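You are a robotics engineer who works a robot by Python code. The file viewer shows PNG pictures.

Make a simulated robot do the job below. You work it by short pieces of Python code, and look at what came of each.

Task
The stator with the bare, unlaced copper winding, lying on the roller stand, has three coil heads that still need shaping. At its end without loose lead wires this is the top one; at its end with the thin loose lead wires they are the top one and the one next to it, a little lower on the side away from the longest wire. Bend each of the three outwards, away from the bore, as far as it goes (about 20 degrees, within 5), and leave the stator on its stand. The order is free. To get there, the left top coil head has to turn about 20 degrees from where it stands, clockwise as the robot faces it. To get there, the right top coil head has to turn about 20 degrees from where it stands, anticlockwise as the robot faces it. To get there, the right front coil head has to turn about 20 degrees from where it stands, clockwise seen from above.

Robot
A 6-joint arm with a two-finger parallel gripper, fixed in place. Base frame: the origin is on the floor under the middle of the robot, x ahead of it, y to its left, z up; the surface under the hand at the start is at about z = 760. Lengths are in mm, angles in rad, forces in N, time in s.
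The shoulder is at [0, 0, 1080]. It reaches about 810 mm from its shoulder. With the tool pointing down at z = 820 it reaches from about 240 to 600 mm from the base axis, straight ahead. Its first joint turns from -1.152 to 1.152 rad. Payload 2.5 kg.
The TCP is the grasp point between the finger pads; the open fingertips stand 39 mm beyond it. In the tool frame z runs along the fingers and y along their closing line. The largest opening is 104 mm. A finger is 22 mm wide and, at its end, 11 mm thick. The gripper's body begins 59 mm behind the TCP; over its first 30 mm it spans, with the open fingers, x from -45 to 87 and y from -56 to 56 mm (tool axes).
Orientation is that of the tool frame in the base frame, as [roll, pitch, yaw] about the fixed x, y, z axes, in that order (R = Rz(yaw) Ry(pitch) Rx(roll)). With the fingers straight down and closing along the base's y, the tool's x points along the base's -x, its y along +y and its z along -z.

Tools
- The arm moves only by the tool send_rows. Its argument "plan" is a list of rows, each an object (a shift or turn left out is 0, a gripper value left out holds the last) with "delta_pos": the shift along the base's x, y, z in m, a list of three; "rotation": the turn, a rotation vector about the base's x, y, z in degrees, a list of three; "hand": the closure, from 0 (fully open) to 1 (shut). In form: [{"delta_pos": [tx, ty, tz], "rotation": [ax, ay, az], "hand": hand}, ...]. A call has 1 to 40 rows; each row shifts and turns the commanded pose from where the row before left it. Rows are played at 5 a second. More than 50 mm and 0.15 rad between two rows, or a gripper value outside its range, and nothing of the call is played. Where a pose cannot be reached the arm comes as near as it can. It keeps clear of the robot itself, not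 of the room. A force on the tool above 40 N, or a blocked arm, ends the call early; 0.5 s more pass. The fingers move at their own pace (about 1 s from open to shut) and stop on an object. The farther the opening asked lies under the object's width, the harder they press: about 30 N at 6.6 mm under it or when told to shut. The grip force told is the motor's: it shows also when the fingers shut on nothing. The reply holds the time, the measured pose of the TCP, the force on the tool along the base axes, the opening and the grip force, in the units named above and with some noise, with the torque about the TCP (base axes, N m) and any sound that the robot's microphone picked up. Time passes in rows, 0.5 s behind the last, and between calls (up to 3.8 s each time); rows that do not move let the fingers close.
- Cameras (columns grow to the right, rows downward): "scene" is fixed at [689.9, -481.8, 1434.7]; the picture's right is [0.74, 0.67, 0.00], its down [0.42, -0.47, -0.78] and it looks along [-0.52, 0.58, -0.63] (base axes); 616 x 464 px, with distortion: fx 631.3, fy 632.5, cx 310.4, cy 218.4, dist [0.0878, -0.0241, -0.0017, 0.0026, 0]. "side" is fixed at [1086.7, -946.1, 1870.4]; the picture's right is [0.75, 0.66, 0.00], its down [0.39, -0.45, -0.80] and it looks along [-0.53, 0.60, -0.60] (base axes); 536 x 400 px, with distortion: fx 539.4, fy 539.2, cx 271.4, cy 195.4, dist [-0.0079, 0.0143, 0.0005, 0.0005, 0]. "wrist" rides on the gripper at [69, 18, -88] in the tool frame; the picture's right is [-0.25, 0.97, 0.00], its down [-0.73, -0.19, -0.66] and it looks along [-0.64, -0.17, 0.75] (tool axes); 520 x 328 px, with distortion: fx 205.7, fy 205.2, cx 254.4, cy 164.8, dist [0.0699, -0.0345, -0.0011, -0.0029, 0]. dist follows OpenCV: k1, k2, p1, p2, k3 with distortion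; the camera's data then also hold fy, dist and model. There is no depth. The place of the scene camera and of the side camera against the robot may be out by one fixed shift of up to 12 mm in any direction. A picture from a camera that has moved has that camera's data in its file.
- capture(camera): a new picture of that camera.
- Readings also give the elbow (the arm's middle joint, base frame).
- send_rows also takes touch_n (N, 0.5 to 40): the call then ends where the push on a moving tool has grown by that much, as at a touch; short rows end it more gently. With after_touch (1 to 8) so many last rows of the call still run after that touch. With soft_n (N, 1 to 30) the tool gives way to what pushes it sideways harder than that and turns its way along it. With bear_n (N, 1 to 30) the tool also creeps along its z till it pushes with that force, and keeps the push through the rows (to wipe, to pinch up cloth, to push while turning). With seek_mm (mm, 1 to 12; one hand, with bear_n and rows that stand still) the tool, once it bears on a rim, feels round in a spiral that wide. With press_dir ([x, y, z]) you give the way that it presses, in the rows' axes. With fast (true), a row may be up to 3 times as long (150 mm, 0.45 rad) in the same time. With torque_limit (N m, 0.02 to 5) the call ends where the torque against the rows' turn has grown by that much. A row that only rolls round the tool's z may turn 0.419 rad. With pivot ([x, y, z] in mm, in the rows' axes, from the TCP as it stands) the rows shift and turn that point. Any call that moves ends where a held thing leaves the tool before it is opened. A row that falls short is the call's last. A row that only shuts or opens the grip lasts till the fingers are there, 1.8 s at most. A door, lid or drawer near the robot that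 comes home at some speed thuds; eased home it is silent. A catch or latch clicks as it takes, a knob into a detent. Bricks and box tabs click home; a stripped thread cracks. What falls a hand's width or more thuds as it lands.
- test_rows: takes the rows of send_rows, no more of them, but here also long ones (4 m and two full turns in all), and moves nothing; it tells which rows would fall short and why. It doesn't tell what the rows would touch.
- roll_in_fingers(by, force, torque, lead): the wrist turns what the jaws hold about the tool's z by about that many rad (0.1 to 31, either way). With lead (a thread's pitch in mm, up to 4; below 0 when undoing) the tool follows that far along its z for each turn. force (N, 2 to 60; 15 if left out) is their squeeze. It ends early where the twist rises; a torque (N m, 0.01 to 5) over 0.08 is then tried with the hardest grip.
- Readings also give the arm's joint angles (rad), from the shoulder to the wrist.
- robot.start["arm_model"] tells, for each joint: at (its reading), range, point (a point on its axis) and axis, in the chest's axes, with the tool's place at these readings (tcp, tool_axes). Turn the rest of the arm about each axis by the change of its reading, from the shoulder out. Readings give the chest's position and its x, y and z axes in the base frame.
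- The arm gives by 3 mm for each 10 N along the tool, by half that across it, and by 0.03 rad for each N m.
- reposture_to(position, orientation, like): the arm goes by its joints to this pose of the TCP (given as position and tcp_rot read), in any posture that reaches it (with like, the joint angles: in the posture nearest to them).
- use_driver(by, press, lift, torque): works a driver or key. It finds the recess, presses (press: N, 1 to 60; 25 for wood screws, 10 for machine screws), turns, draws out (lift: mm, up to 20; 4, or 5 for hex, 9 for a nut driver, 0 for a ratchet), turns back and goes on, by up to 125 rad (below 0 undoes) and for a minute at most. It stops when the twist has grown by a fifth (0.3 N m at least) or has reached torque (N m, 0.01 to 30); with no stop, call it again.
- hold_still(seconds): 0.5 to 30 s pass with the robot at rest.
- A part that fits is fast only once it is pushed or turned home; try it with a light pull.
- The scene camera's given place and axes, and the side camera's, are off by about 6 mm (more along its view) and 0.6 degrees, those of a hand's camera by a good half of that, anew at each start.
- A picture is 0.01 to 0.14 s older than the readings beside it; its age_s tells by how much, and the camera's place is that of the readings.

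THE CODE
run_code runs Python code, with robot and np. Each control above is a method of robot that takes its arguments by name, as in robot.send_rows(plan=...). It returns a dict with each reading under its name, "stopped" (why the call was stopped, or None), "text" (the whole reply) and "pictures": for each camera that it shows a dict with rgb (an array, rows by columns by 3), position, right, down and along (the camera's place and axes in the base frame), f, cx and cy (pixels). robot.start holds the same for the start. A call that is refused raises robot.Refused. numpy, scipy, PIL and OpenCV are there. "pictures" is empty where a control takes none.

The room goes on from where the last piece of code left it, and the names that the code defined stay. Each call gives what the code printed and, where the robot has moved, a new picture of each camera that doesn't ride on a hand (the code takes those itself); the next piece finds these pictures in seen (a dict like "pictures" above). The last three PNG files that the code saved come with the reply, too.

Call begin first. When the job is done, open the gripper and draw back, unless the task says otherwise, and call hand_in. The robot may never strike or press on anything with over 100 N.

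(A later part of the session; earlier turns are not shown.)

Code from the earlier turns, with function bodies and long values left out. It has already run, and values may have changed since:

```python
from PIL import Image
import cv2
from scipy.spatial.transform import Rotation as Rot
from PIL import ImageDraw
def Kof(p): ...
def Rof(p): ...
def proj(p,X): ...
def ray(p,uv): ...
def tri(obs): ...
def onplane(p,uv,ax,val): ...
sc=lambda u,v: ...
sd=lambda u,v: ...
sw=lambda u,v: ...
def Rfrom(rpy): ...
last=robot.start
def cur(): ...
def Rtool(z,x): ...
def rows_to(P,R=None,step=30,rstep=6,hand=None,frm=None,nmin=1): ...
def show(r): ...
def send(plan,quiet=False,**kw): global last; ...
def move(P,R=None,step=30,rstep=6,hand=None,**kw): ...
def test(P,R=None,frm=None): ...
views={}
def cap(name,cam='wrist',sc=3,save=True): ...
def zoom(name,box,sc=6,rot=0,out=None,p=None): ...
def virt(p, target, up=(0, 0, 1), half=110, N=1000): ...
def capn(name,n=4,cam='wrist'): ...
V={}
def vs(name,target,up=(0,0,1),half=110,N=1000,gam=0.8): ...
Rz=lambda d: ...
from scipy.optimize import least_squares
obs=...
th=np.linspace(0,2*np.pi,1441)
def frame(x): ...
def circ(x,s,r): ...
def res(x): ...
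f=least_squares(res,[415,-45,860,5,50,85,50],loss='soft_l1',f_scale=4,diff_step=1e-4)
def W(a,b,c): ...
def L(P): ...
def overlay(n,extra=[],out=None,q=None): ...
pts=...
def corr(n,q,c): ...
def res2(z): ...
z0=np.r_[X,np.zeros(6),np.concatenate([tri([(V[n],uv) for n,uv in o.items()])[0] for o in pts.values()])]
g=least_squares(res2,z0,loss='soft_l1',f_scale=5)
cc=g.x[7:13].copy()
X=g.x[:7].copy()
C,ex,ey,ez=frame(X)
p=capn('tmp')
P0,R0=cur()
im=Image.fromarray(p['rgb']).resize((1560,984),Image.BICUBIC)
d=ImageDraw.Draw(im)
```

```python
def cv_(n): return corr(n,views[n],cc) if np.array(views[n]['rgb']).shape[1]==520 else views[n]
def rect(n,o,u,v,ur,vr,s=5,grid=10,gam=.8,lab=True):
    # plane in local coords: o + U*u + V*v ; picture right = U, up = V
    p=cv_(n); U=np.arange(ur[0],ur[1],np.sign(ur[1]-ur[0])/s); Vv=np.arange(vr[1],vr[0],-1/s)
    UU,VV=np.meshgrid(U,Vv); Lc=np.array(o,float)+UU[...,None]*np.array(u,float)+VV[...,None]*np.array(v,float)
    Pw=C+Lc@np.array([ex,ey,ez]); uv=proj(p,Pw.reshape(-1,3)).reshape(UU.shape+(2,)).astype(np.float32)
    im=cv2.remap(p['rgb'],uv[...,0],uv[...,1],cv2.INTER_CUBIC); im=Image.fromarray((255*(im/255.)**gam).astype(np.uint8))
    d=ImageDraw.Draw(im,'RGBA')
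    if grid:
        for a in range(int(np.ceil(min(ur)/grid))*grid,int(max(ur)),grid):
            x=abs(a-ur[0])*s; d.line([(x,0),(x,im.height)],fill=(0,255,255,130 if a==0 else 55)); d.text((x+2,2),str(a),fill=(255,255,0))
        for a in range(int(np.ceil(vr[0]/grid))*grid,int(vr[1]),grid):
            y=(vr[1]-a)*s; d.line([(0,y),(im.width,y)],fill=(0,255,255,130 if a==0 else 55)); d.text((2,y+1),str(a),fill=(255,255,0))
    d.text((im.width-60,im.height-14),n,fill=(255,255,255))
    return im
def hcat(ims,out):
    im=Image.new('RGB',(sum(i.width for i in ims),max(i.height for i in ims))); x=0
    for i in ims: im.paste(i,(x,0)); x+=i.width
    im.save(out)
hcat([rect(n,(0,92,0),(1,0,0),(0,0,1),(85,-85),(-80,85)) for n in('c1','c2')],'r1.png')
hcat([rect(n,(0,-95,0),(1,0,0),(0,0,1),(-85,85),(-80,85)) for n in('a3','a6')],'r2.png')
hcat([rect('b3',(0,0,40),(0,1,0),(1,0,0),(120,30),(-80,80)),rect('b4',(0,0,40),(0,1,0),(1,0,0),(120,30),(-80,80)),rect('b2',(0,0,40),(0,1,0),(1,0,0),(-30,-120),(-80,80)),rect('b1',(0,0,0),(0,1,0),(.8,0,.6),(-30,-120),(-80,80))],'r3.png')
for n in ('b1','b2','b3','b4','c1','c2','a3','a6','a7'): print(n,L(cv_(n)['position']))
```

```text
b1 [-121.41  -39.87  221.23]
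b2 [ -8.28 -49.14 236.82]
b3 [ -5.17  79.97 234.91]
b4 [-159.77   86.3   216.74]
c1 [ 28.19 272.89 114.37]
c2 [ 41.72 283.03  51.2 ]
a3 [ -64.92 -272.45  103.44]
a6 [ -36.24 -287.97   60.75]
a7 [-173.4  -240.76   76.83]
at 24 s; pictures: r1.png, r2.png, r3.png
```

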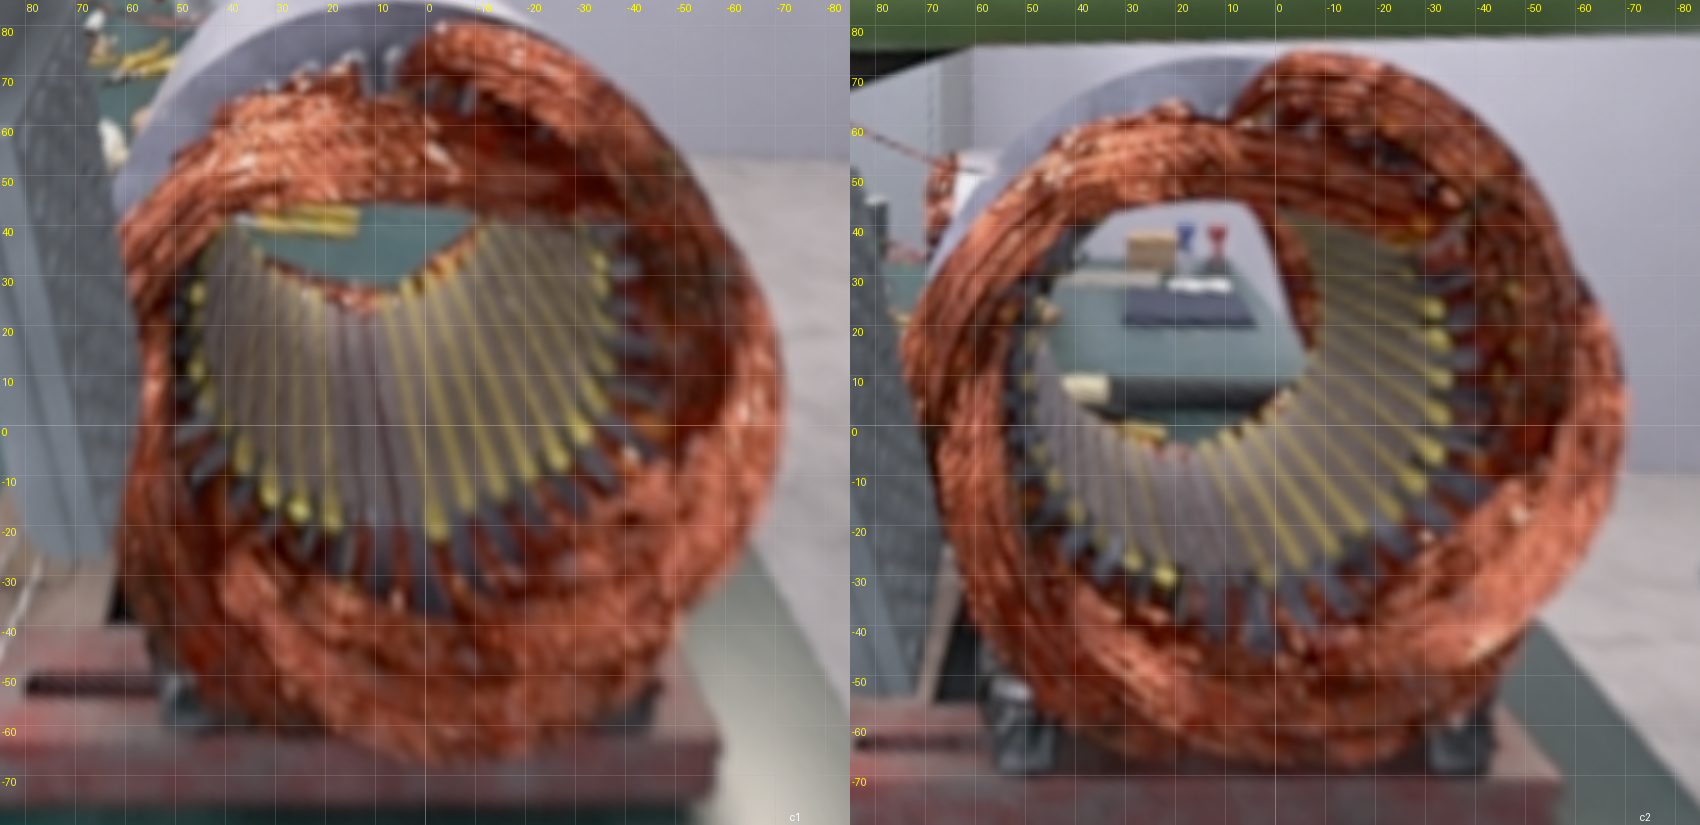

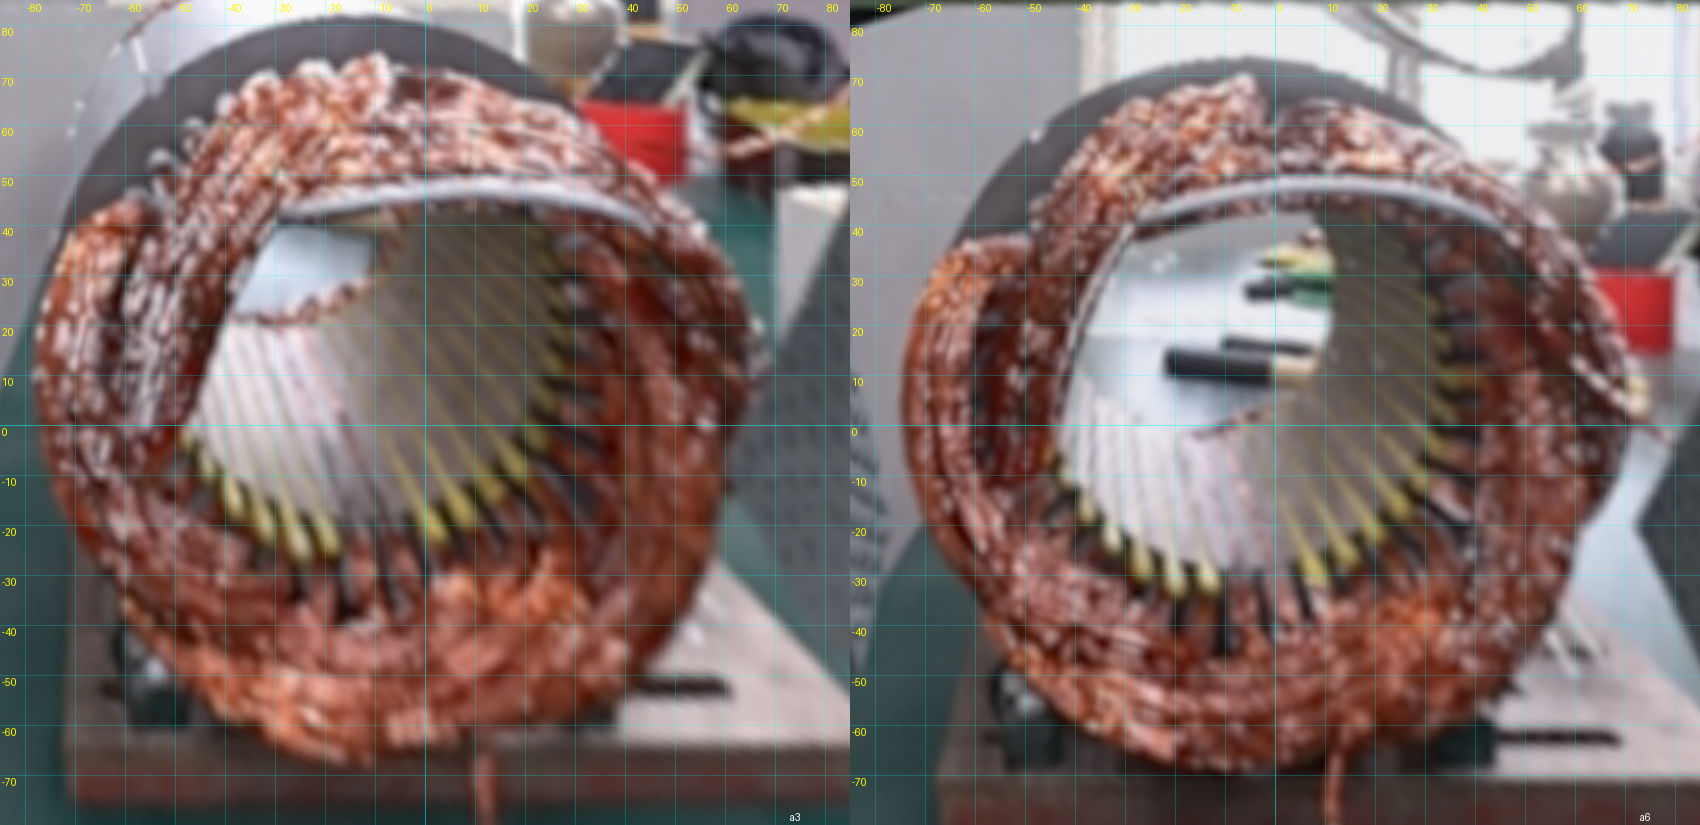

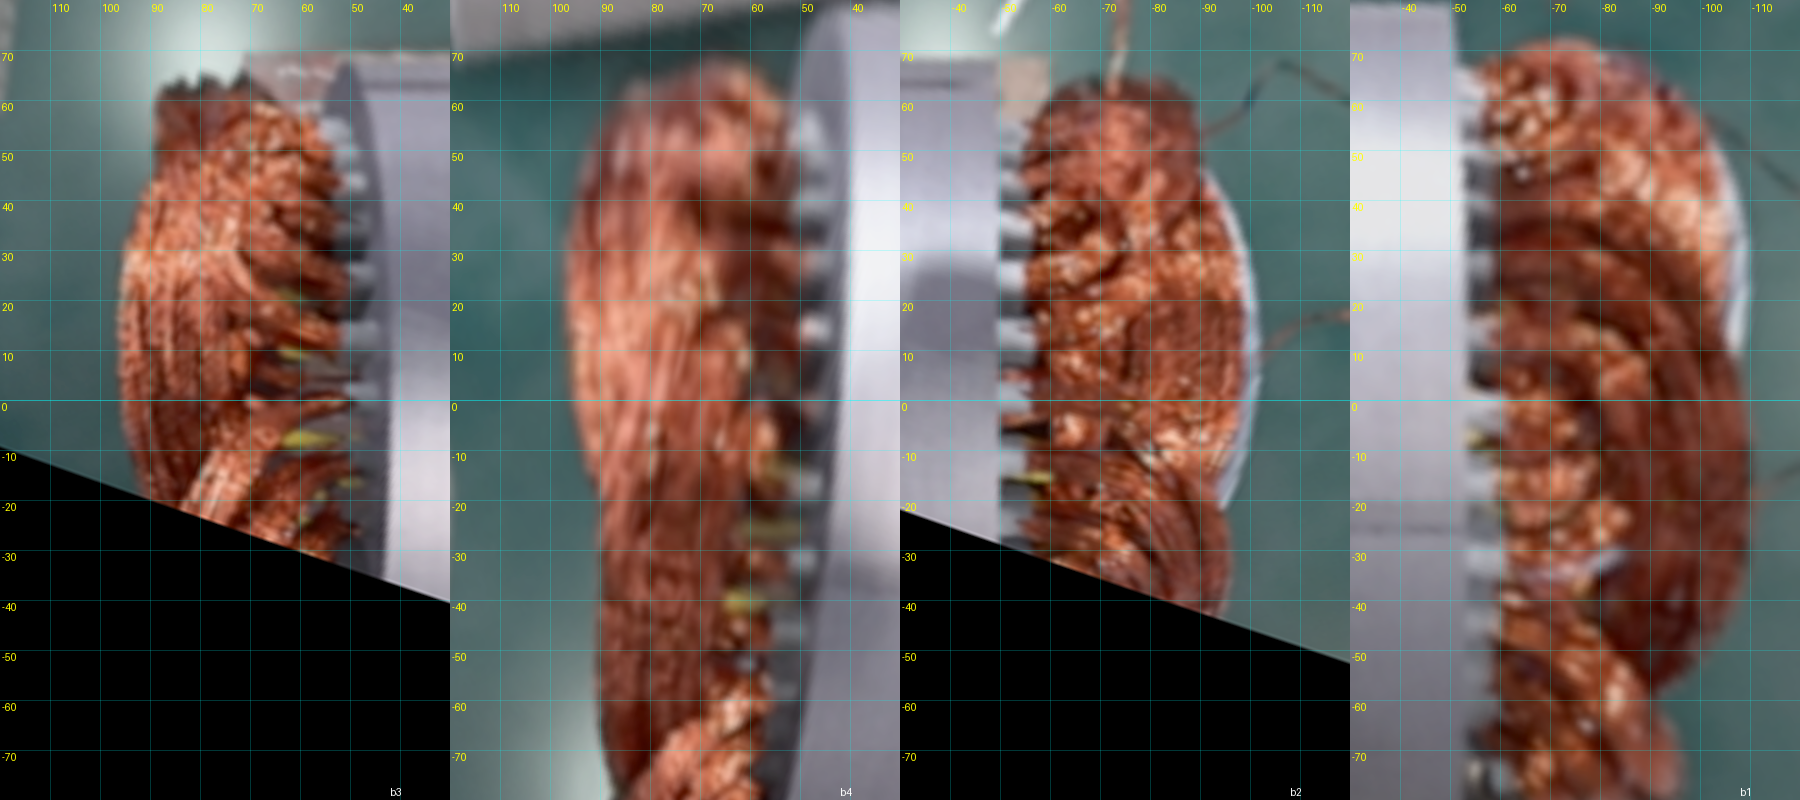

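```python
Rl=np.column_stack([ex,ey,ez])
def headR(phi,s,tilt,yaw=0):
    # phi: direction of head from vertical towards +x (deg); s=+1 left end, -1 right end
    u=np.sin(np.radians(phi))*ex+np.cos(np.radians(phi))*ez
    z=-s*ey*np.cos(np.radians(tilt))-u*np.sin(np.radians(tilt))
    R=Rtool(z,u)
    if yaw: R=Rot.from_rotvec(u*np.radians(yaw)).as_matrix()@R
    return u,R
move([400,160,1020],Rtool([0,-0.1,-1],[0,1,0]),hand=1.0)
move([400,160,1020],Rtool([0,0,-1],[-1,0,0]))
print(last['joint angles'])
uL,RL=headR(13,1,20)
Pa=W(12,190,70)
test(Pa,RL)
p=capn('tmp'); P0,R0=cur()
im=Image.fromarray(p['rgb']).resize((1560,984),Image.BICUBIC); d=ImageDraw.Draw(im)
q=cv_('tmp')
for zt,col in((39,(0,255,0)),(49,(255,255,0)),(59,(255,0,0))):
    loop=np.array([[11,-11,zt-8],[11,-11,zt],[11,11,zt],[11,11,zt-8]])
    d.line([tuple(u) for u in (proj(q,P0+loop@R0.T)+.5)*3],fill=col)
im.save('fing.png')
```

```text
t 25.5 pos [401.6, 161.9, 1019.2] rot [3.135, 0.1, 1.576] F [0.3, 0.6, -0.7] T [0.01, -0.01, -0.03] w 0.0 ff 27.7 stop None
t 29.1 pos [397.9, 159.9, 1020.2] rot [-3.136, -0.001, 3.14] F [-0.8, -0.5, 0.0] T [-0.02, 0.0, 0.0] w 0.0 ff 27.6 stop None
[-0.382, 0.52, 0.0, 1.625, -0.326, 1.175, 0.065]
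every row is in reach
at 29 s; pictures: scene, side, fing.png
```

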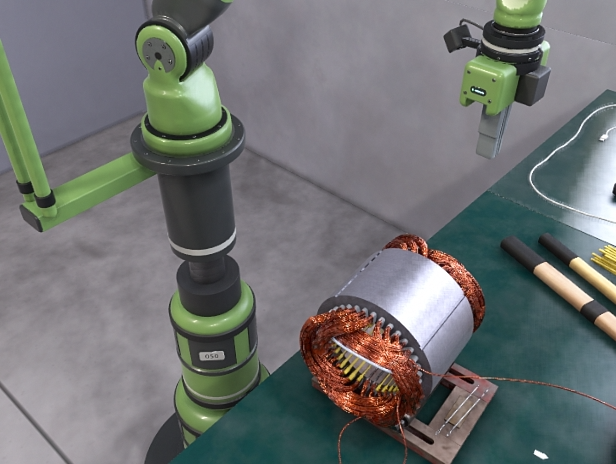

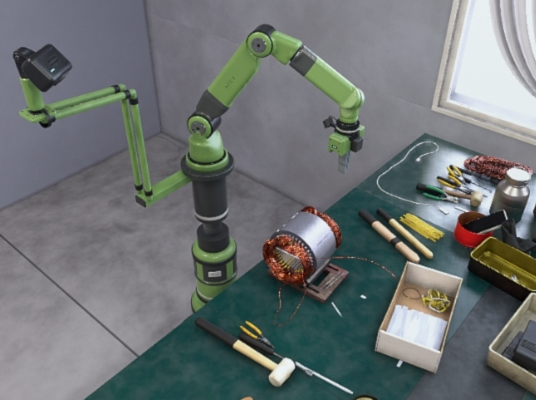

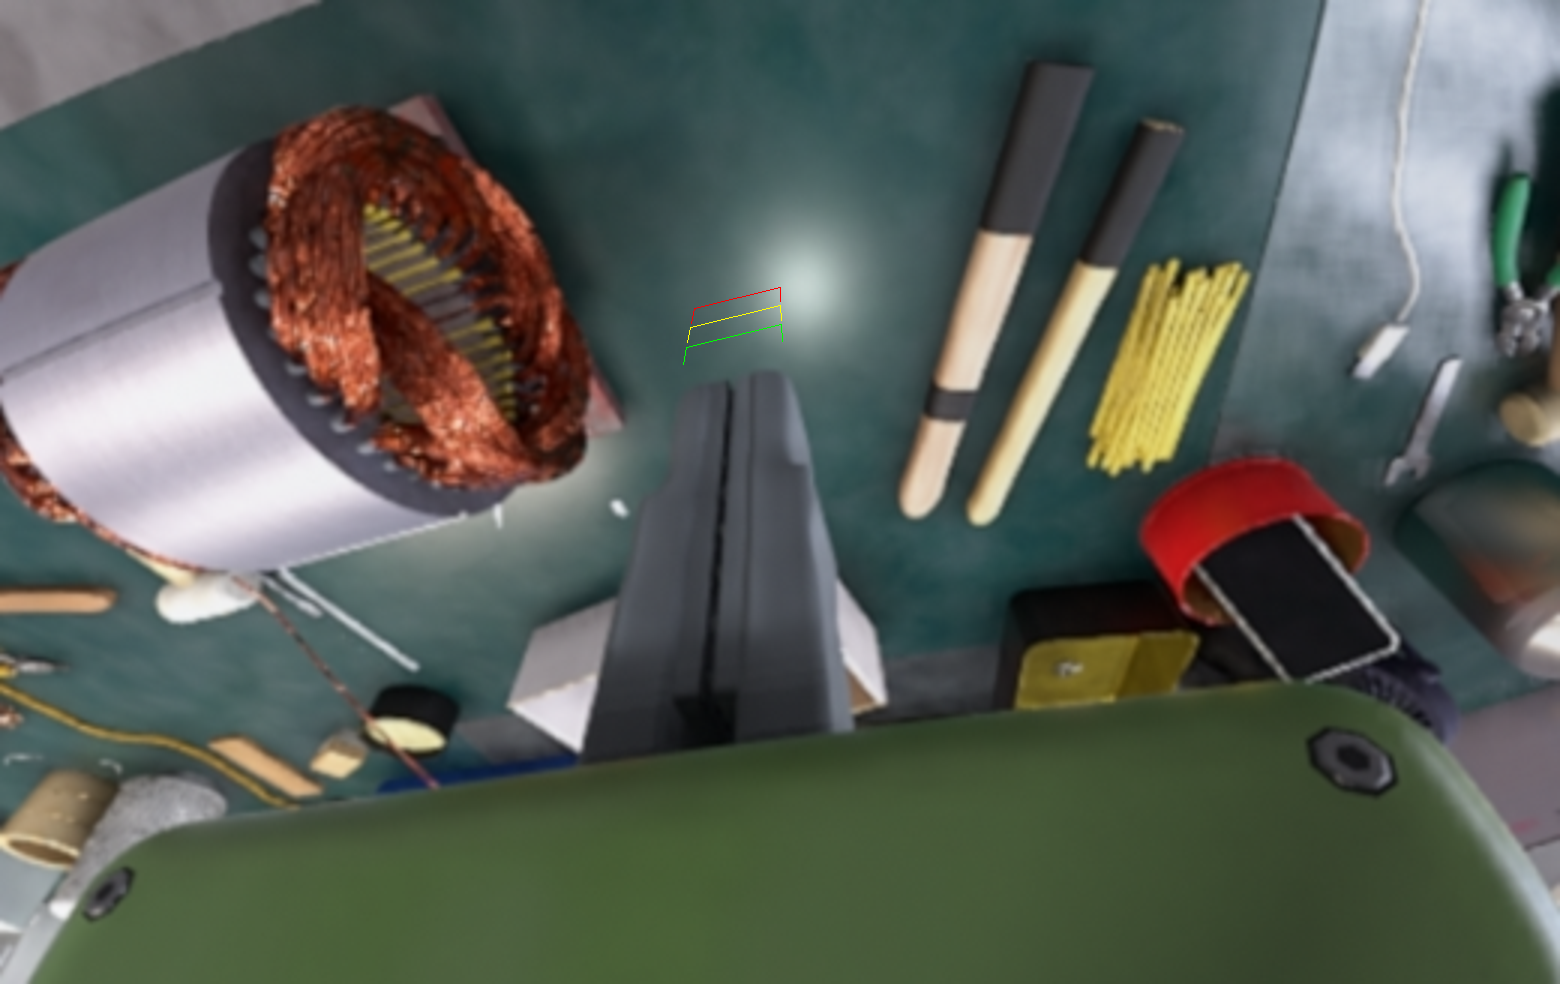

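```python
def intool(p,uv,x=11):
    o,d=ray(p,uv); o=(o-P0)@R0; d=d@R0; return o+d*(x-o[0])/d[0]
for uv in[(692,387),(730,380),(785,371),(665,487),(808,465)]: print(intool(q,sw(*uv)))
views['c3']=views['tmp']
pp=seen['scene']
im=Image.fromarray(pp['rgb']).crop((440,70,560,190)).resize((960,960),Image.BICUBIC); d=ImageDraw.Draw(im)
for zt,col in((39,(0,255,0)),(20,(255,255,0)),(0,(255,0,0))):
    loop=np.array([[11,-11,zt],[11,11,zt],[-11,11,zt],[-11,-11,zt],[11,-11,zt]])
    d.line([tuple(u) for u in (proj(pp,P0+loop@R0.T)+.5-[440,70])*8],fill=col)
im.save('fing.png')
move(W(-45,150,75),Rz(-15)@Rtool([0.45,0,-0.9],[-1,0,0]))
capn('c4'); print(L(cv_('c4')['position']))
vs('c4',W(0,70,30),half=80);
```

```text
[11.   -8.02 20.7 ]
[11.    0.03 20.09]
[11.   11.29 18.76]
[ 11.    -9.79 -10.24]
[ 11.    14.3  -11.91]
t 30.9 pos [358.4, 105.2, 940.3] rot [3.141, 0.466, 2.884] F [-0.6, 0.6, 0.1] T [0.02, -0.01, -0.02] w 0.0 ff 27.8 stop None
[-134.29  206.97  123.43]
at 31 s; pictures: scene, side, fing.png, c4_v.png
```

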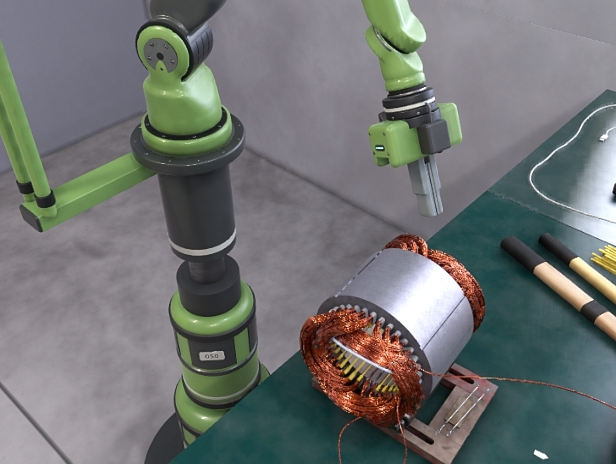

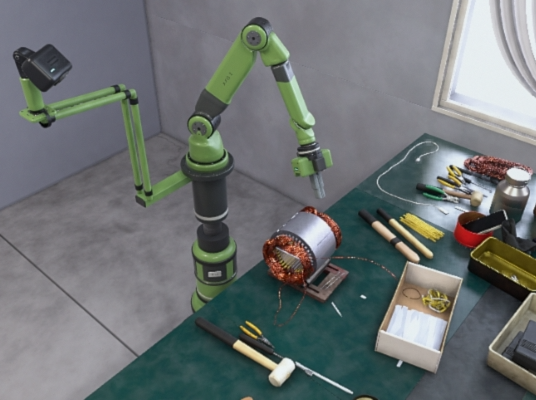

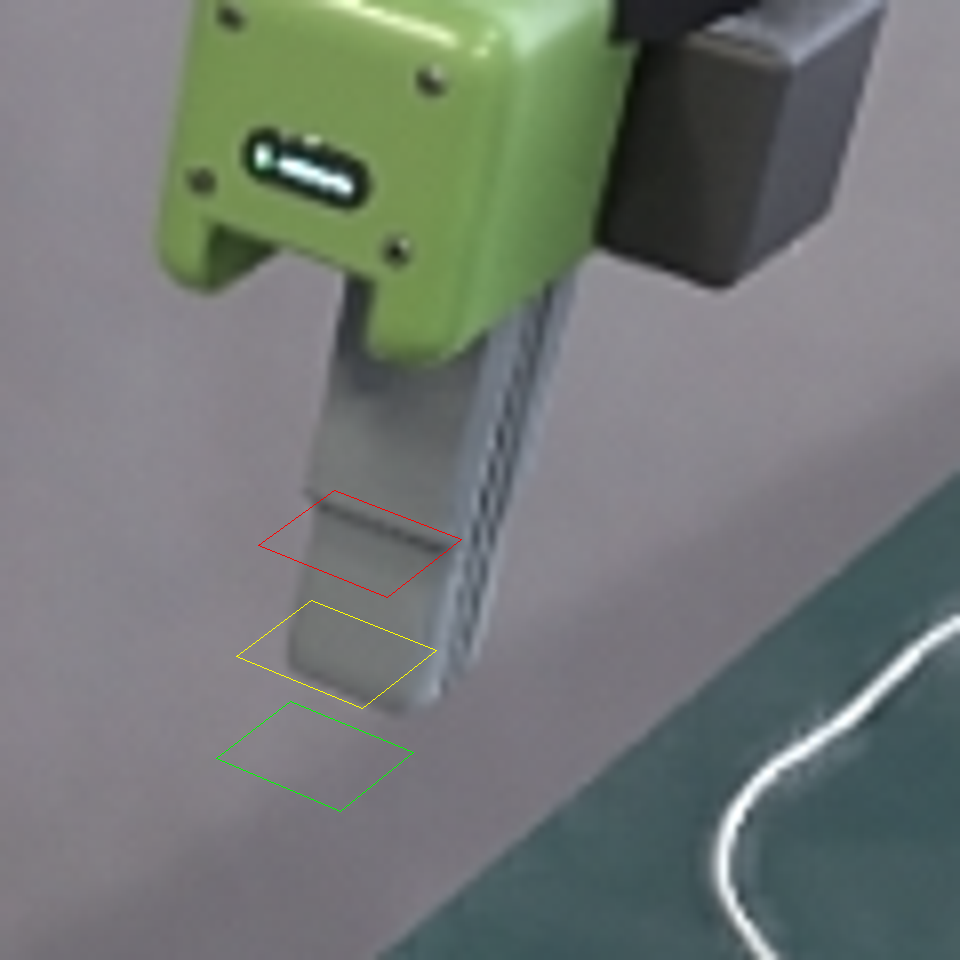

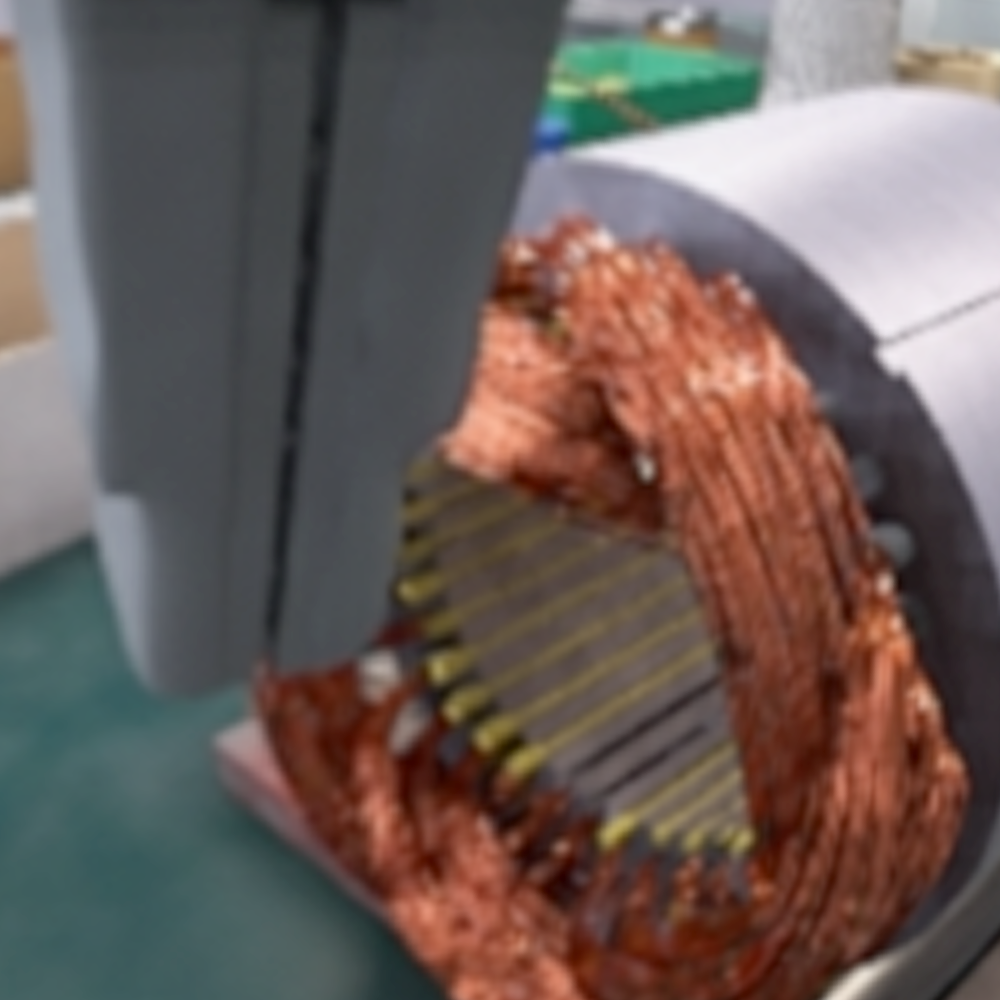

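```python
def tcp_for(u,R,s,r,b,depth=17):
    K=C+u*r+s*b*ey
    return K-11*R[:,0]-(21-depth)*R[:,2]
def info(u,s):
    P,R=cur(); K=P+11*R[:,0]+4*R[:,2]; d=K-C
    F=np.array(last['wrist_force']); t=np.cross(u,ey)
    return 'r %.1f b %.1f t %.1f | Fr %.1f Fb %.1f Ft %.1f'%(d@u,s*(d@ey),d@t,F@u,s*(F@ey),F@t)
move(W(8,190,80),None)
move(W(8,190,70),RL)
move(tcp_for(uL,RL,1,32,135),RL)
print(info(uL,1),last['joint angles'])
capn('d1'); Image.fromarray(views['d1']['rgb']).resize((1560,984),Image.BICUBIC).rotate(180).save('d1.png')
```

```text
t 32.0 pos [408.1, 147.4, 943.4] rot [-3.137, 0.467, 2.88] F [0.1, -0.3, 0.3] T [0.01, 0.02, -0.01] w 0.0 ff 28.3 stop None
t 37.1 pos [407.5, 151.3, 933.7] rot [2.542, -1.158, -0.922] F [-0.5, -0.7, -1.0] T [-0.02, -0.03, -0.02] w 0.0 ff 27.4 stop None
t 38.2 pos [411.5, 101.7, 883.7] rot [2.544, -1.16, -0.929] F [0.0, -0.6, 0.4] T [0.01, 0.01, -0.02] w 0.0 ff 27.2 stop None
r 30.1 b 135.1 t -2.4 | Fr 0.4 Fb -0.6 Ft 0.1 [-0.628, 1.271, 0.0, 1.225, -1.541, 2.009, -1.419]
at 38 s; pictures: scene, side, d1.png
```

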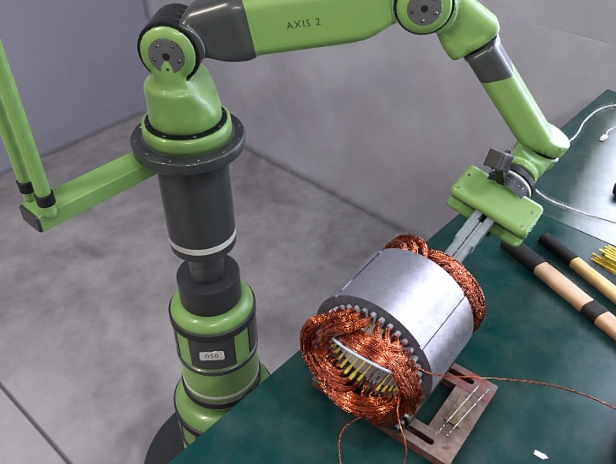

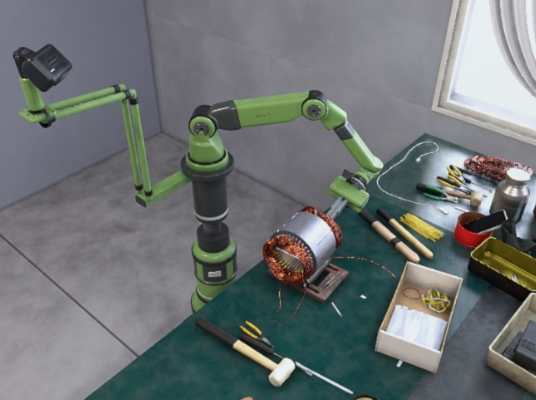

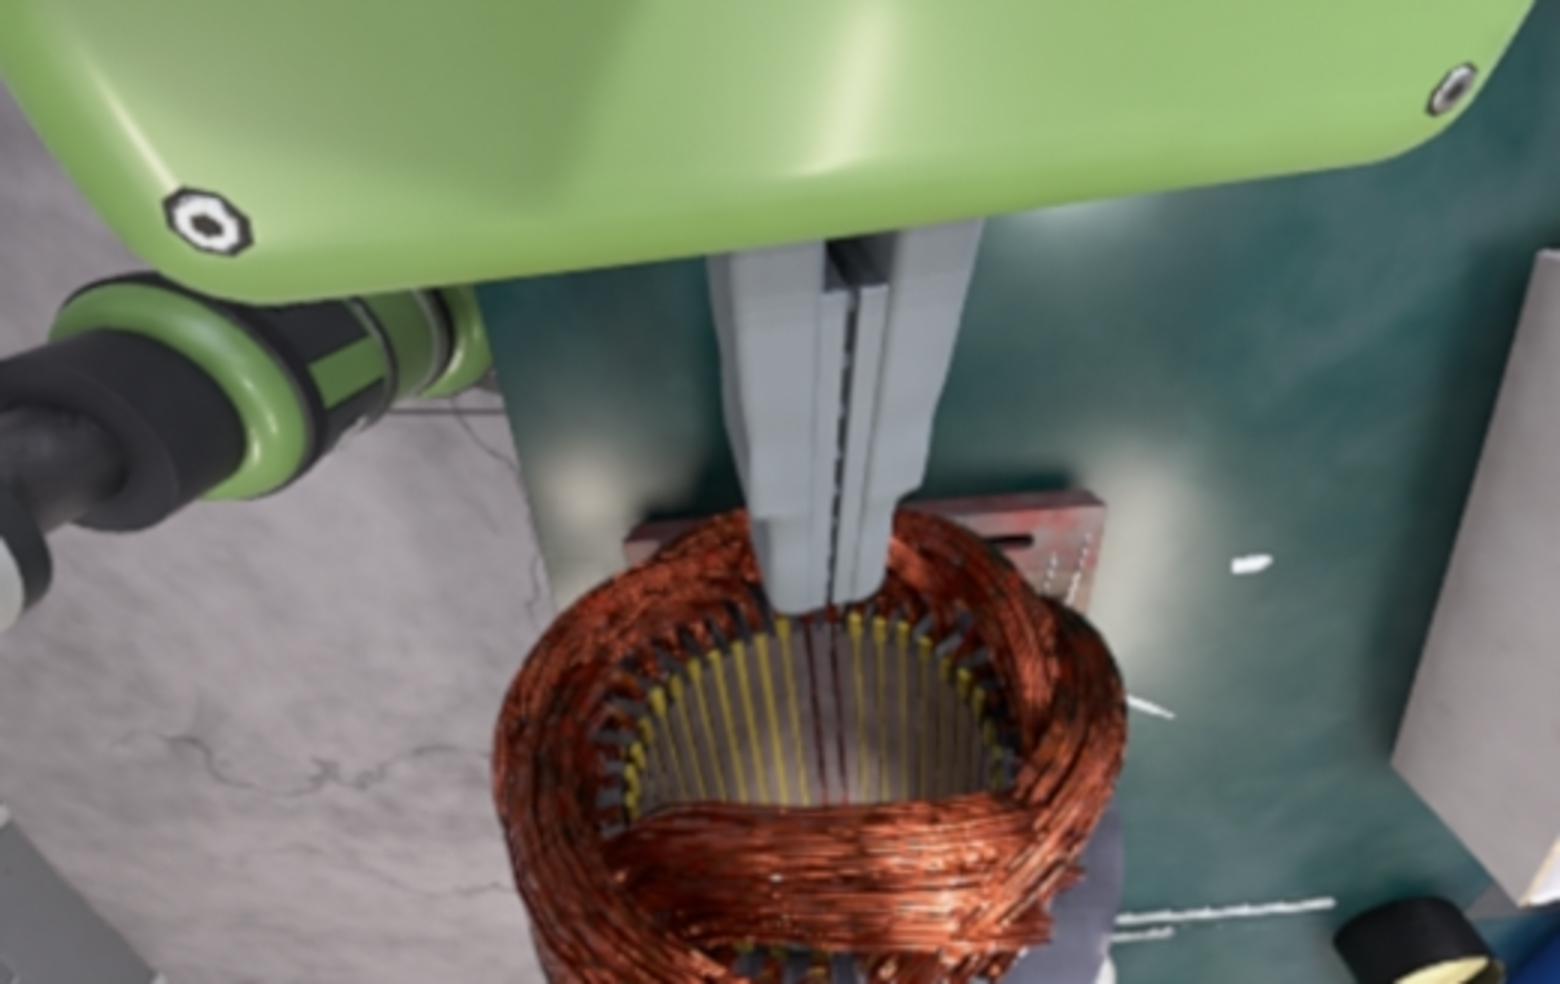

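```python
def still(n=3): return [{'delta_pos':[0,0,0]} for _ in range(n)]
def shift(v,n,tail=0,**kw):
    return send([{'delta_pos':list(np.array(v)/n/1000)} for _ in range(n)]+still(tail),**kw)
move(tcp_for(uL,RL,1,32,91),RL,step=5,touch_n=4); print(info(uL,1))
capn('d2'); Image.fromarray(views['d2']['rgb']).resize((1560,984),Image.BICUBIC).save('d2.png')
if not last['stopped']:
    shift(uL*16,16,touch_n=3); print(info(uL,1)); print(last['text'])
    capn('d3'); Image.fromarray(views['d3']['rgb']).resize((1560,984),Image.BICUBIC).save('d3.png')
```

```text
t 40.4 pos [412.9, 57.5, 886.6] rot [2.545, -1.156, -0.93] F [-0.5, 0.8, 0.3] T [0.01, -0.01, -0.01] w 0.0 ff 27.2 stop None
r 32.4 b 90.9 t 0.6 | Fr 0.2 Fb 0.8 Ft 0.5
t 43.3 pos [415.0, 56.8, 898.1] rot [2.547, -1.158, -0.933] F [0.4, 0.3, -1.8] T [0.05, 0.01, 0.0] w 0.0 ff 28.2 stop stopped in row 12: the force on the tool changed by as much as was asked; the commanded pose now lies on the row's line, as far along as the tool got
r 44.1 b 90.0 t 1.2 | Fr -1.7 Fb 0.3 Ft -0.8
t: 43.3
position: [415.0, 56.8, 898.1]
tcp_rot: [2.547, -1.158, -0.933]
wrist_force: [0.4, 0.3, -1.8]
ft_torque: [0.05, 0.01, 0.0]
width: 0.0
finger_force: 28.2
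joint angles: [-0.548, 1.183, 0.0, 1.382, -1.545, 1.892, -1.33]
elbow: [270.5, 164.6, 1178.9]
joints allow a turn about the tool's z of: [4.189, -1.571]
chest position: [-1.4, 0.8, 1081.2]
chest axes: [[1.0, 0.0, 0.0], [0.0, 1.0, 0.0], [0.0, 0.0, 1.0]]
stopped in row 12: the force on the tool changed by as much as was asked; the commanded pose now lies on the row's line, as far along as the tool got
at 43 s; pictures: scene, side, d2.png, d3.png
```

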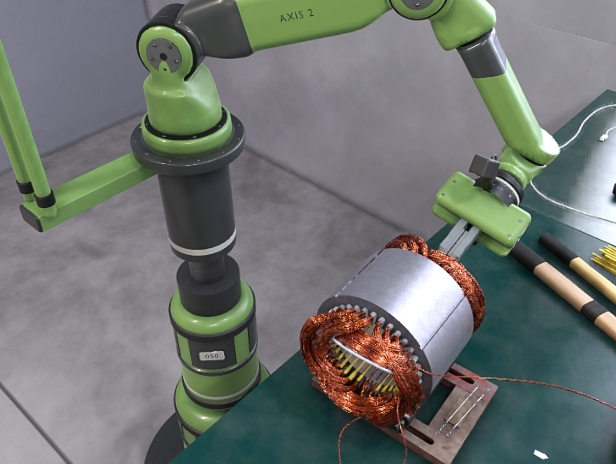

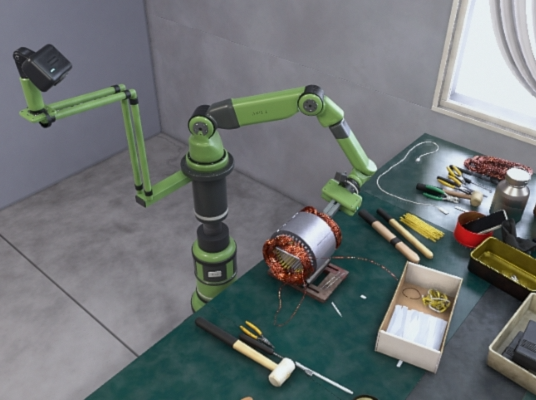

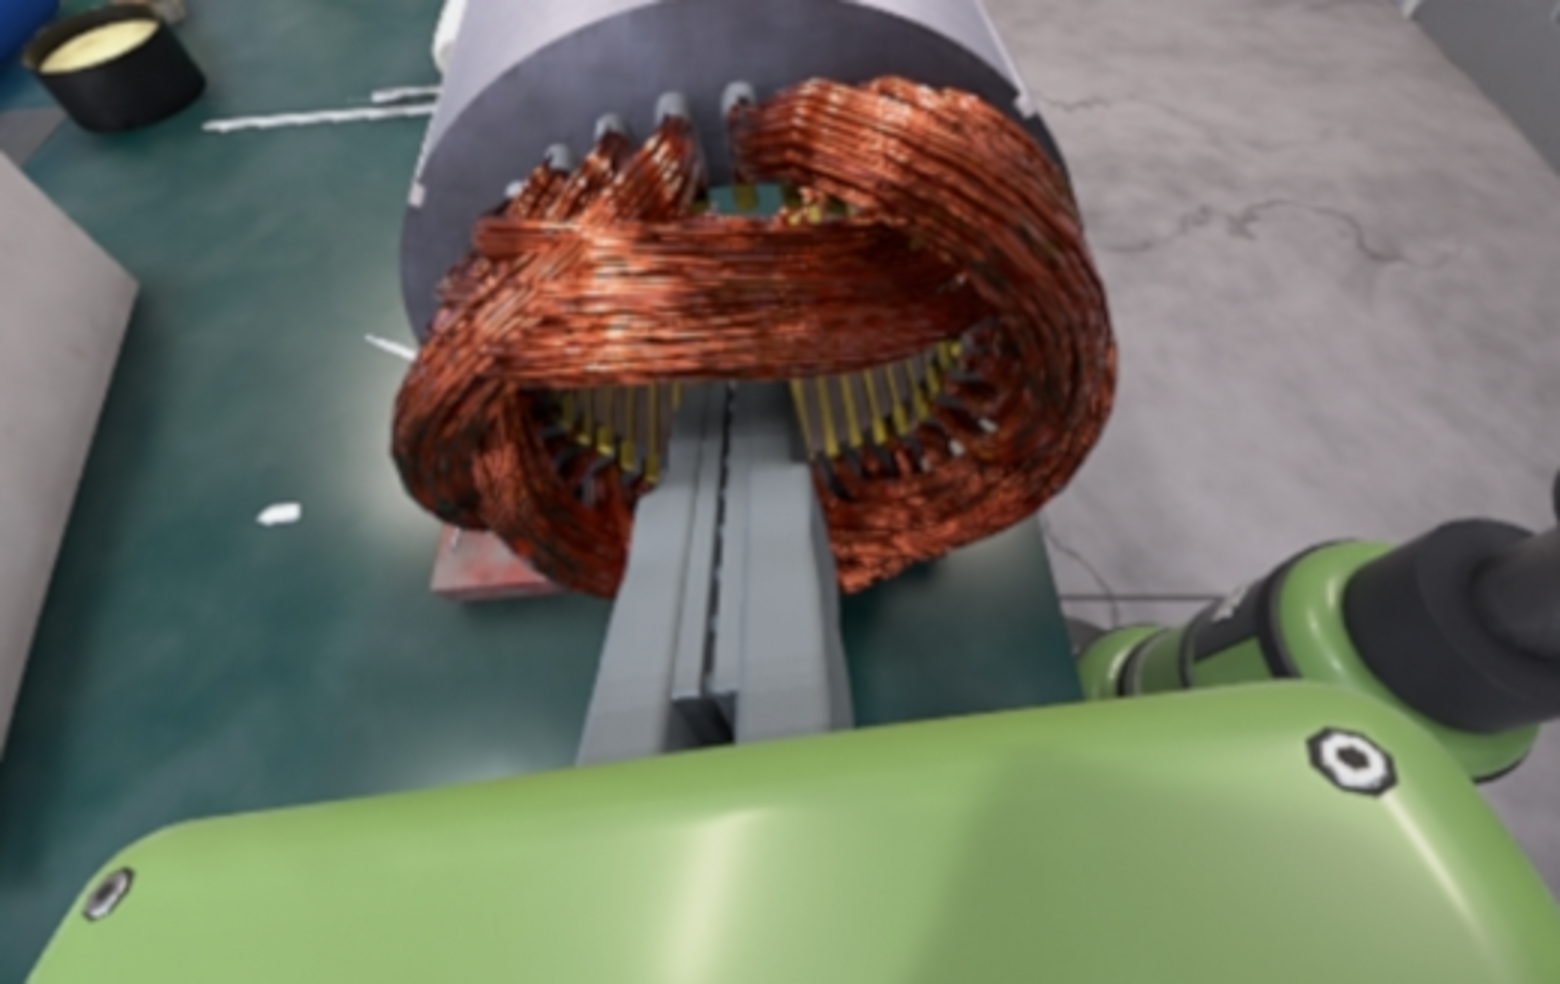

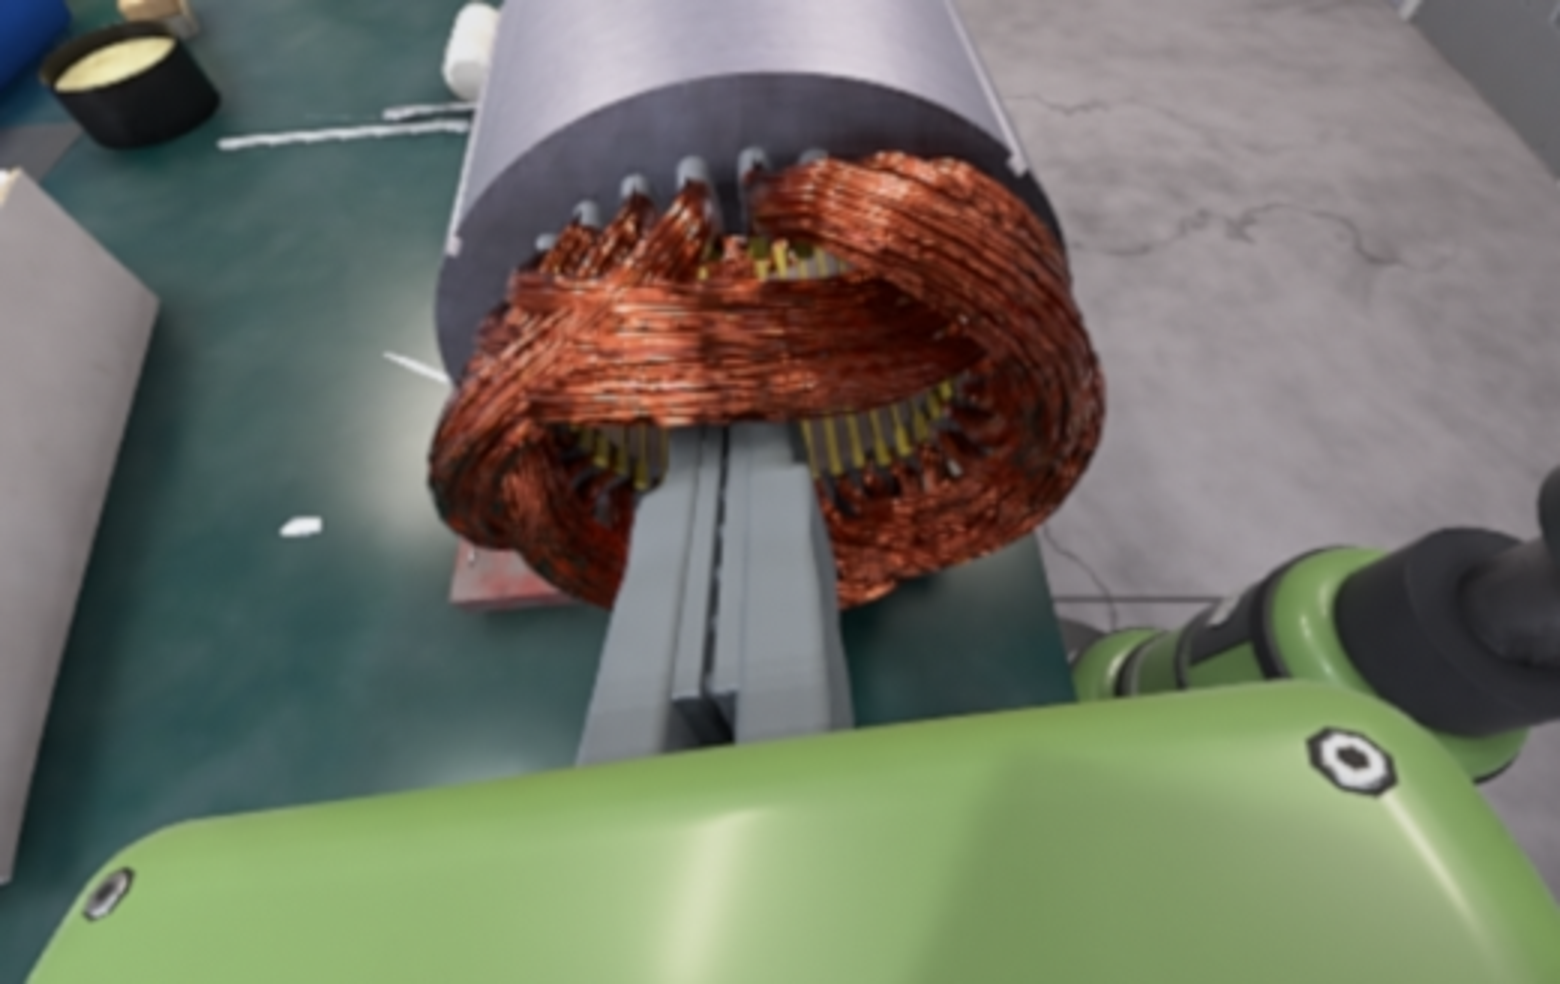

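```python
def push(u,s,n,step=1.5,fmax=16,db=0):
    for i in range(n):
        shift(u*step+s*ey*db,1,tail=3,quiet=True)
        print(info(u,s),'T',last['ft_torque'],last['stopped'] or '', [l for l in last['text'].split('\n') if 'sound' in l or 'hear' in l])
        if last['stopped'] or np.linalg.norm(last['wrist_force'])>fmax: break
def wpic(n):
    capn(n); Image.fromarray(views[n]['rgb']).resize((1560,984),Image.BICUBIC).save(n+'.png')
push(uL,1,6)
wpic('d4')
```

```text
r 43.7 b 90.3 t 1.2 | Fr -7.8 Fb 1.0 Ft -1.7 T [0.06, -0.03, 0.01]  []
r 43.8 b 90.3 t 1.1 | Fr -10.6 Fb 1.2 Ft -2.9 T [0.1, -0.06, -0.03]  []
r 44.9 b 89.3 t 2.2 | Fr -15.9 Fb 1.9 Ft -3.7 T [0.14, -0.08, 0.0]  []
at 46 s; pictures: scene, side, d4.png
```

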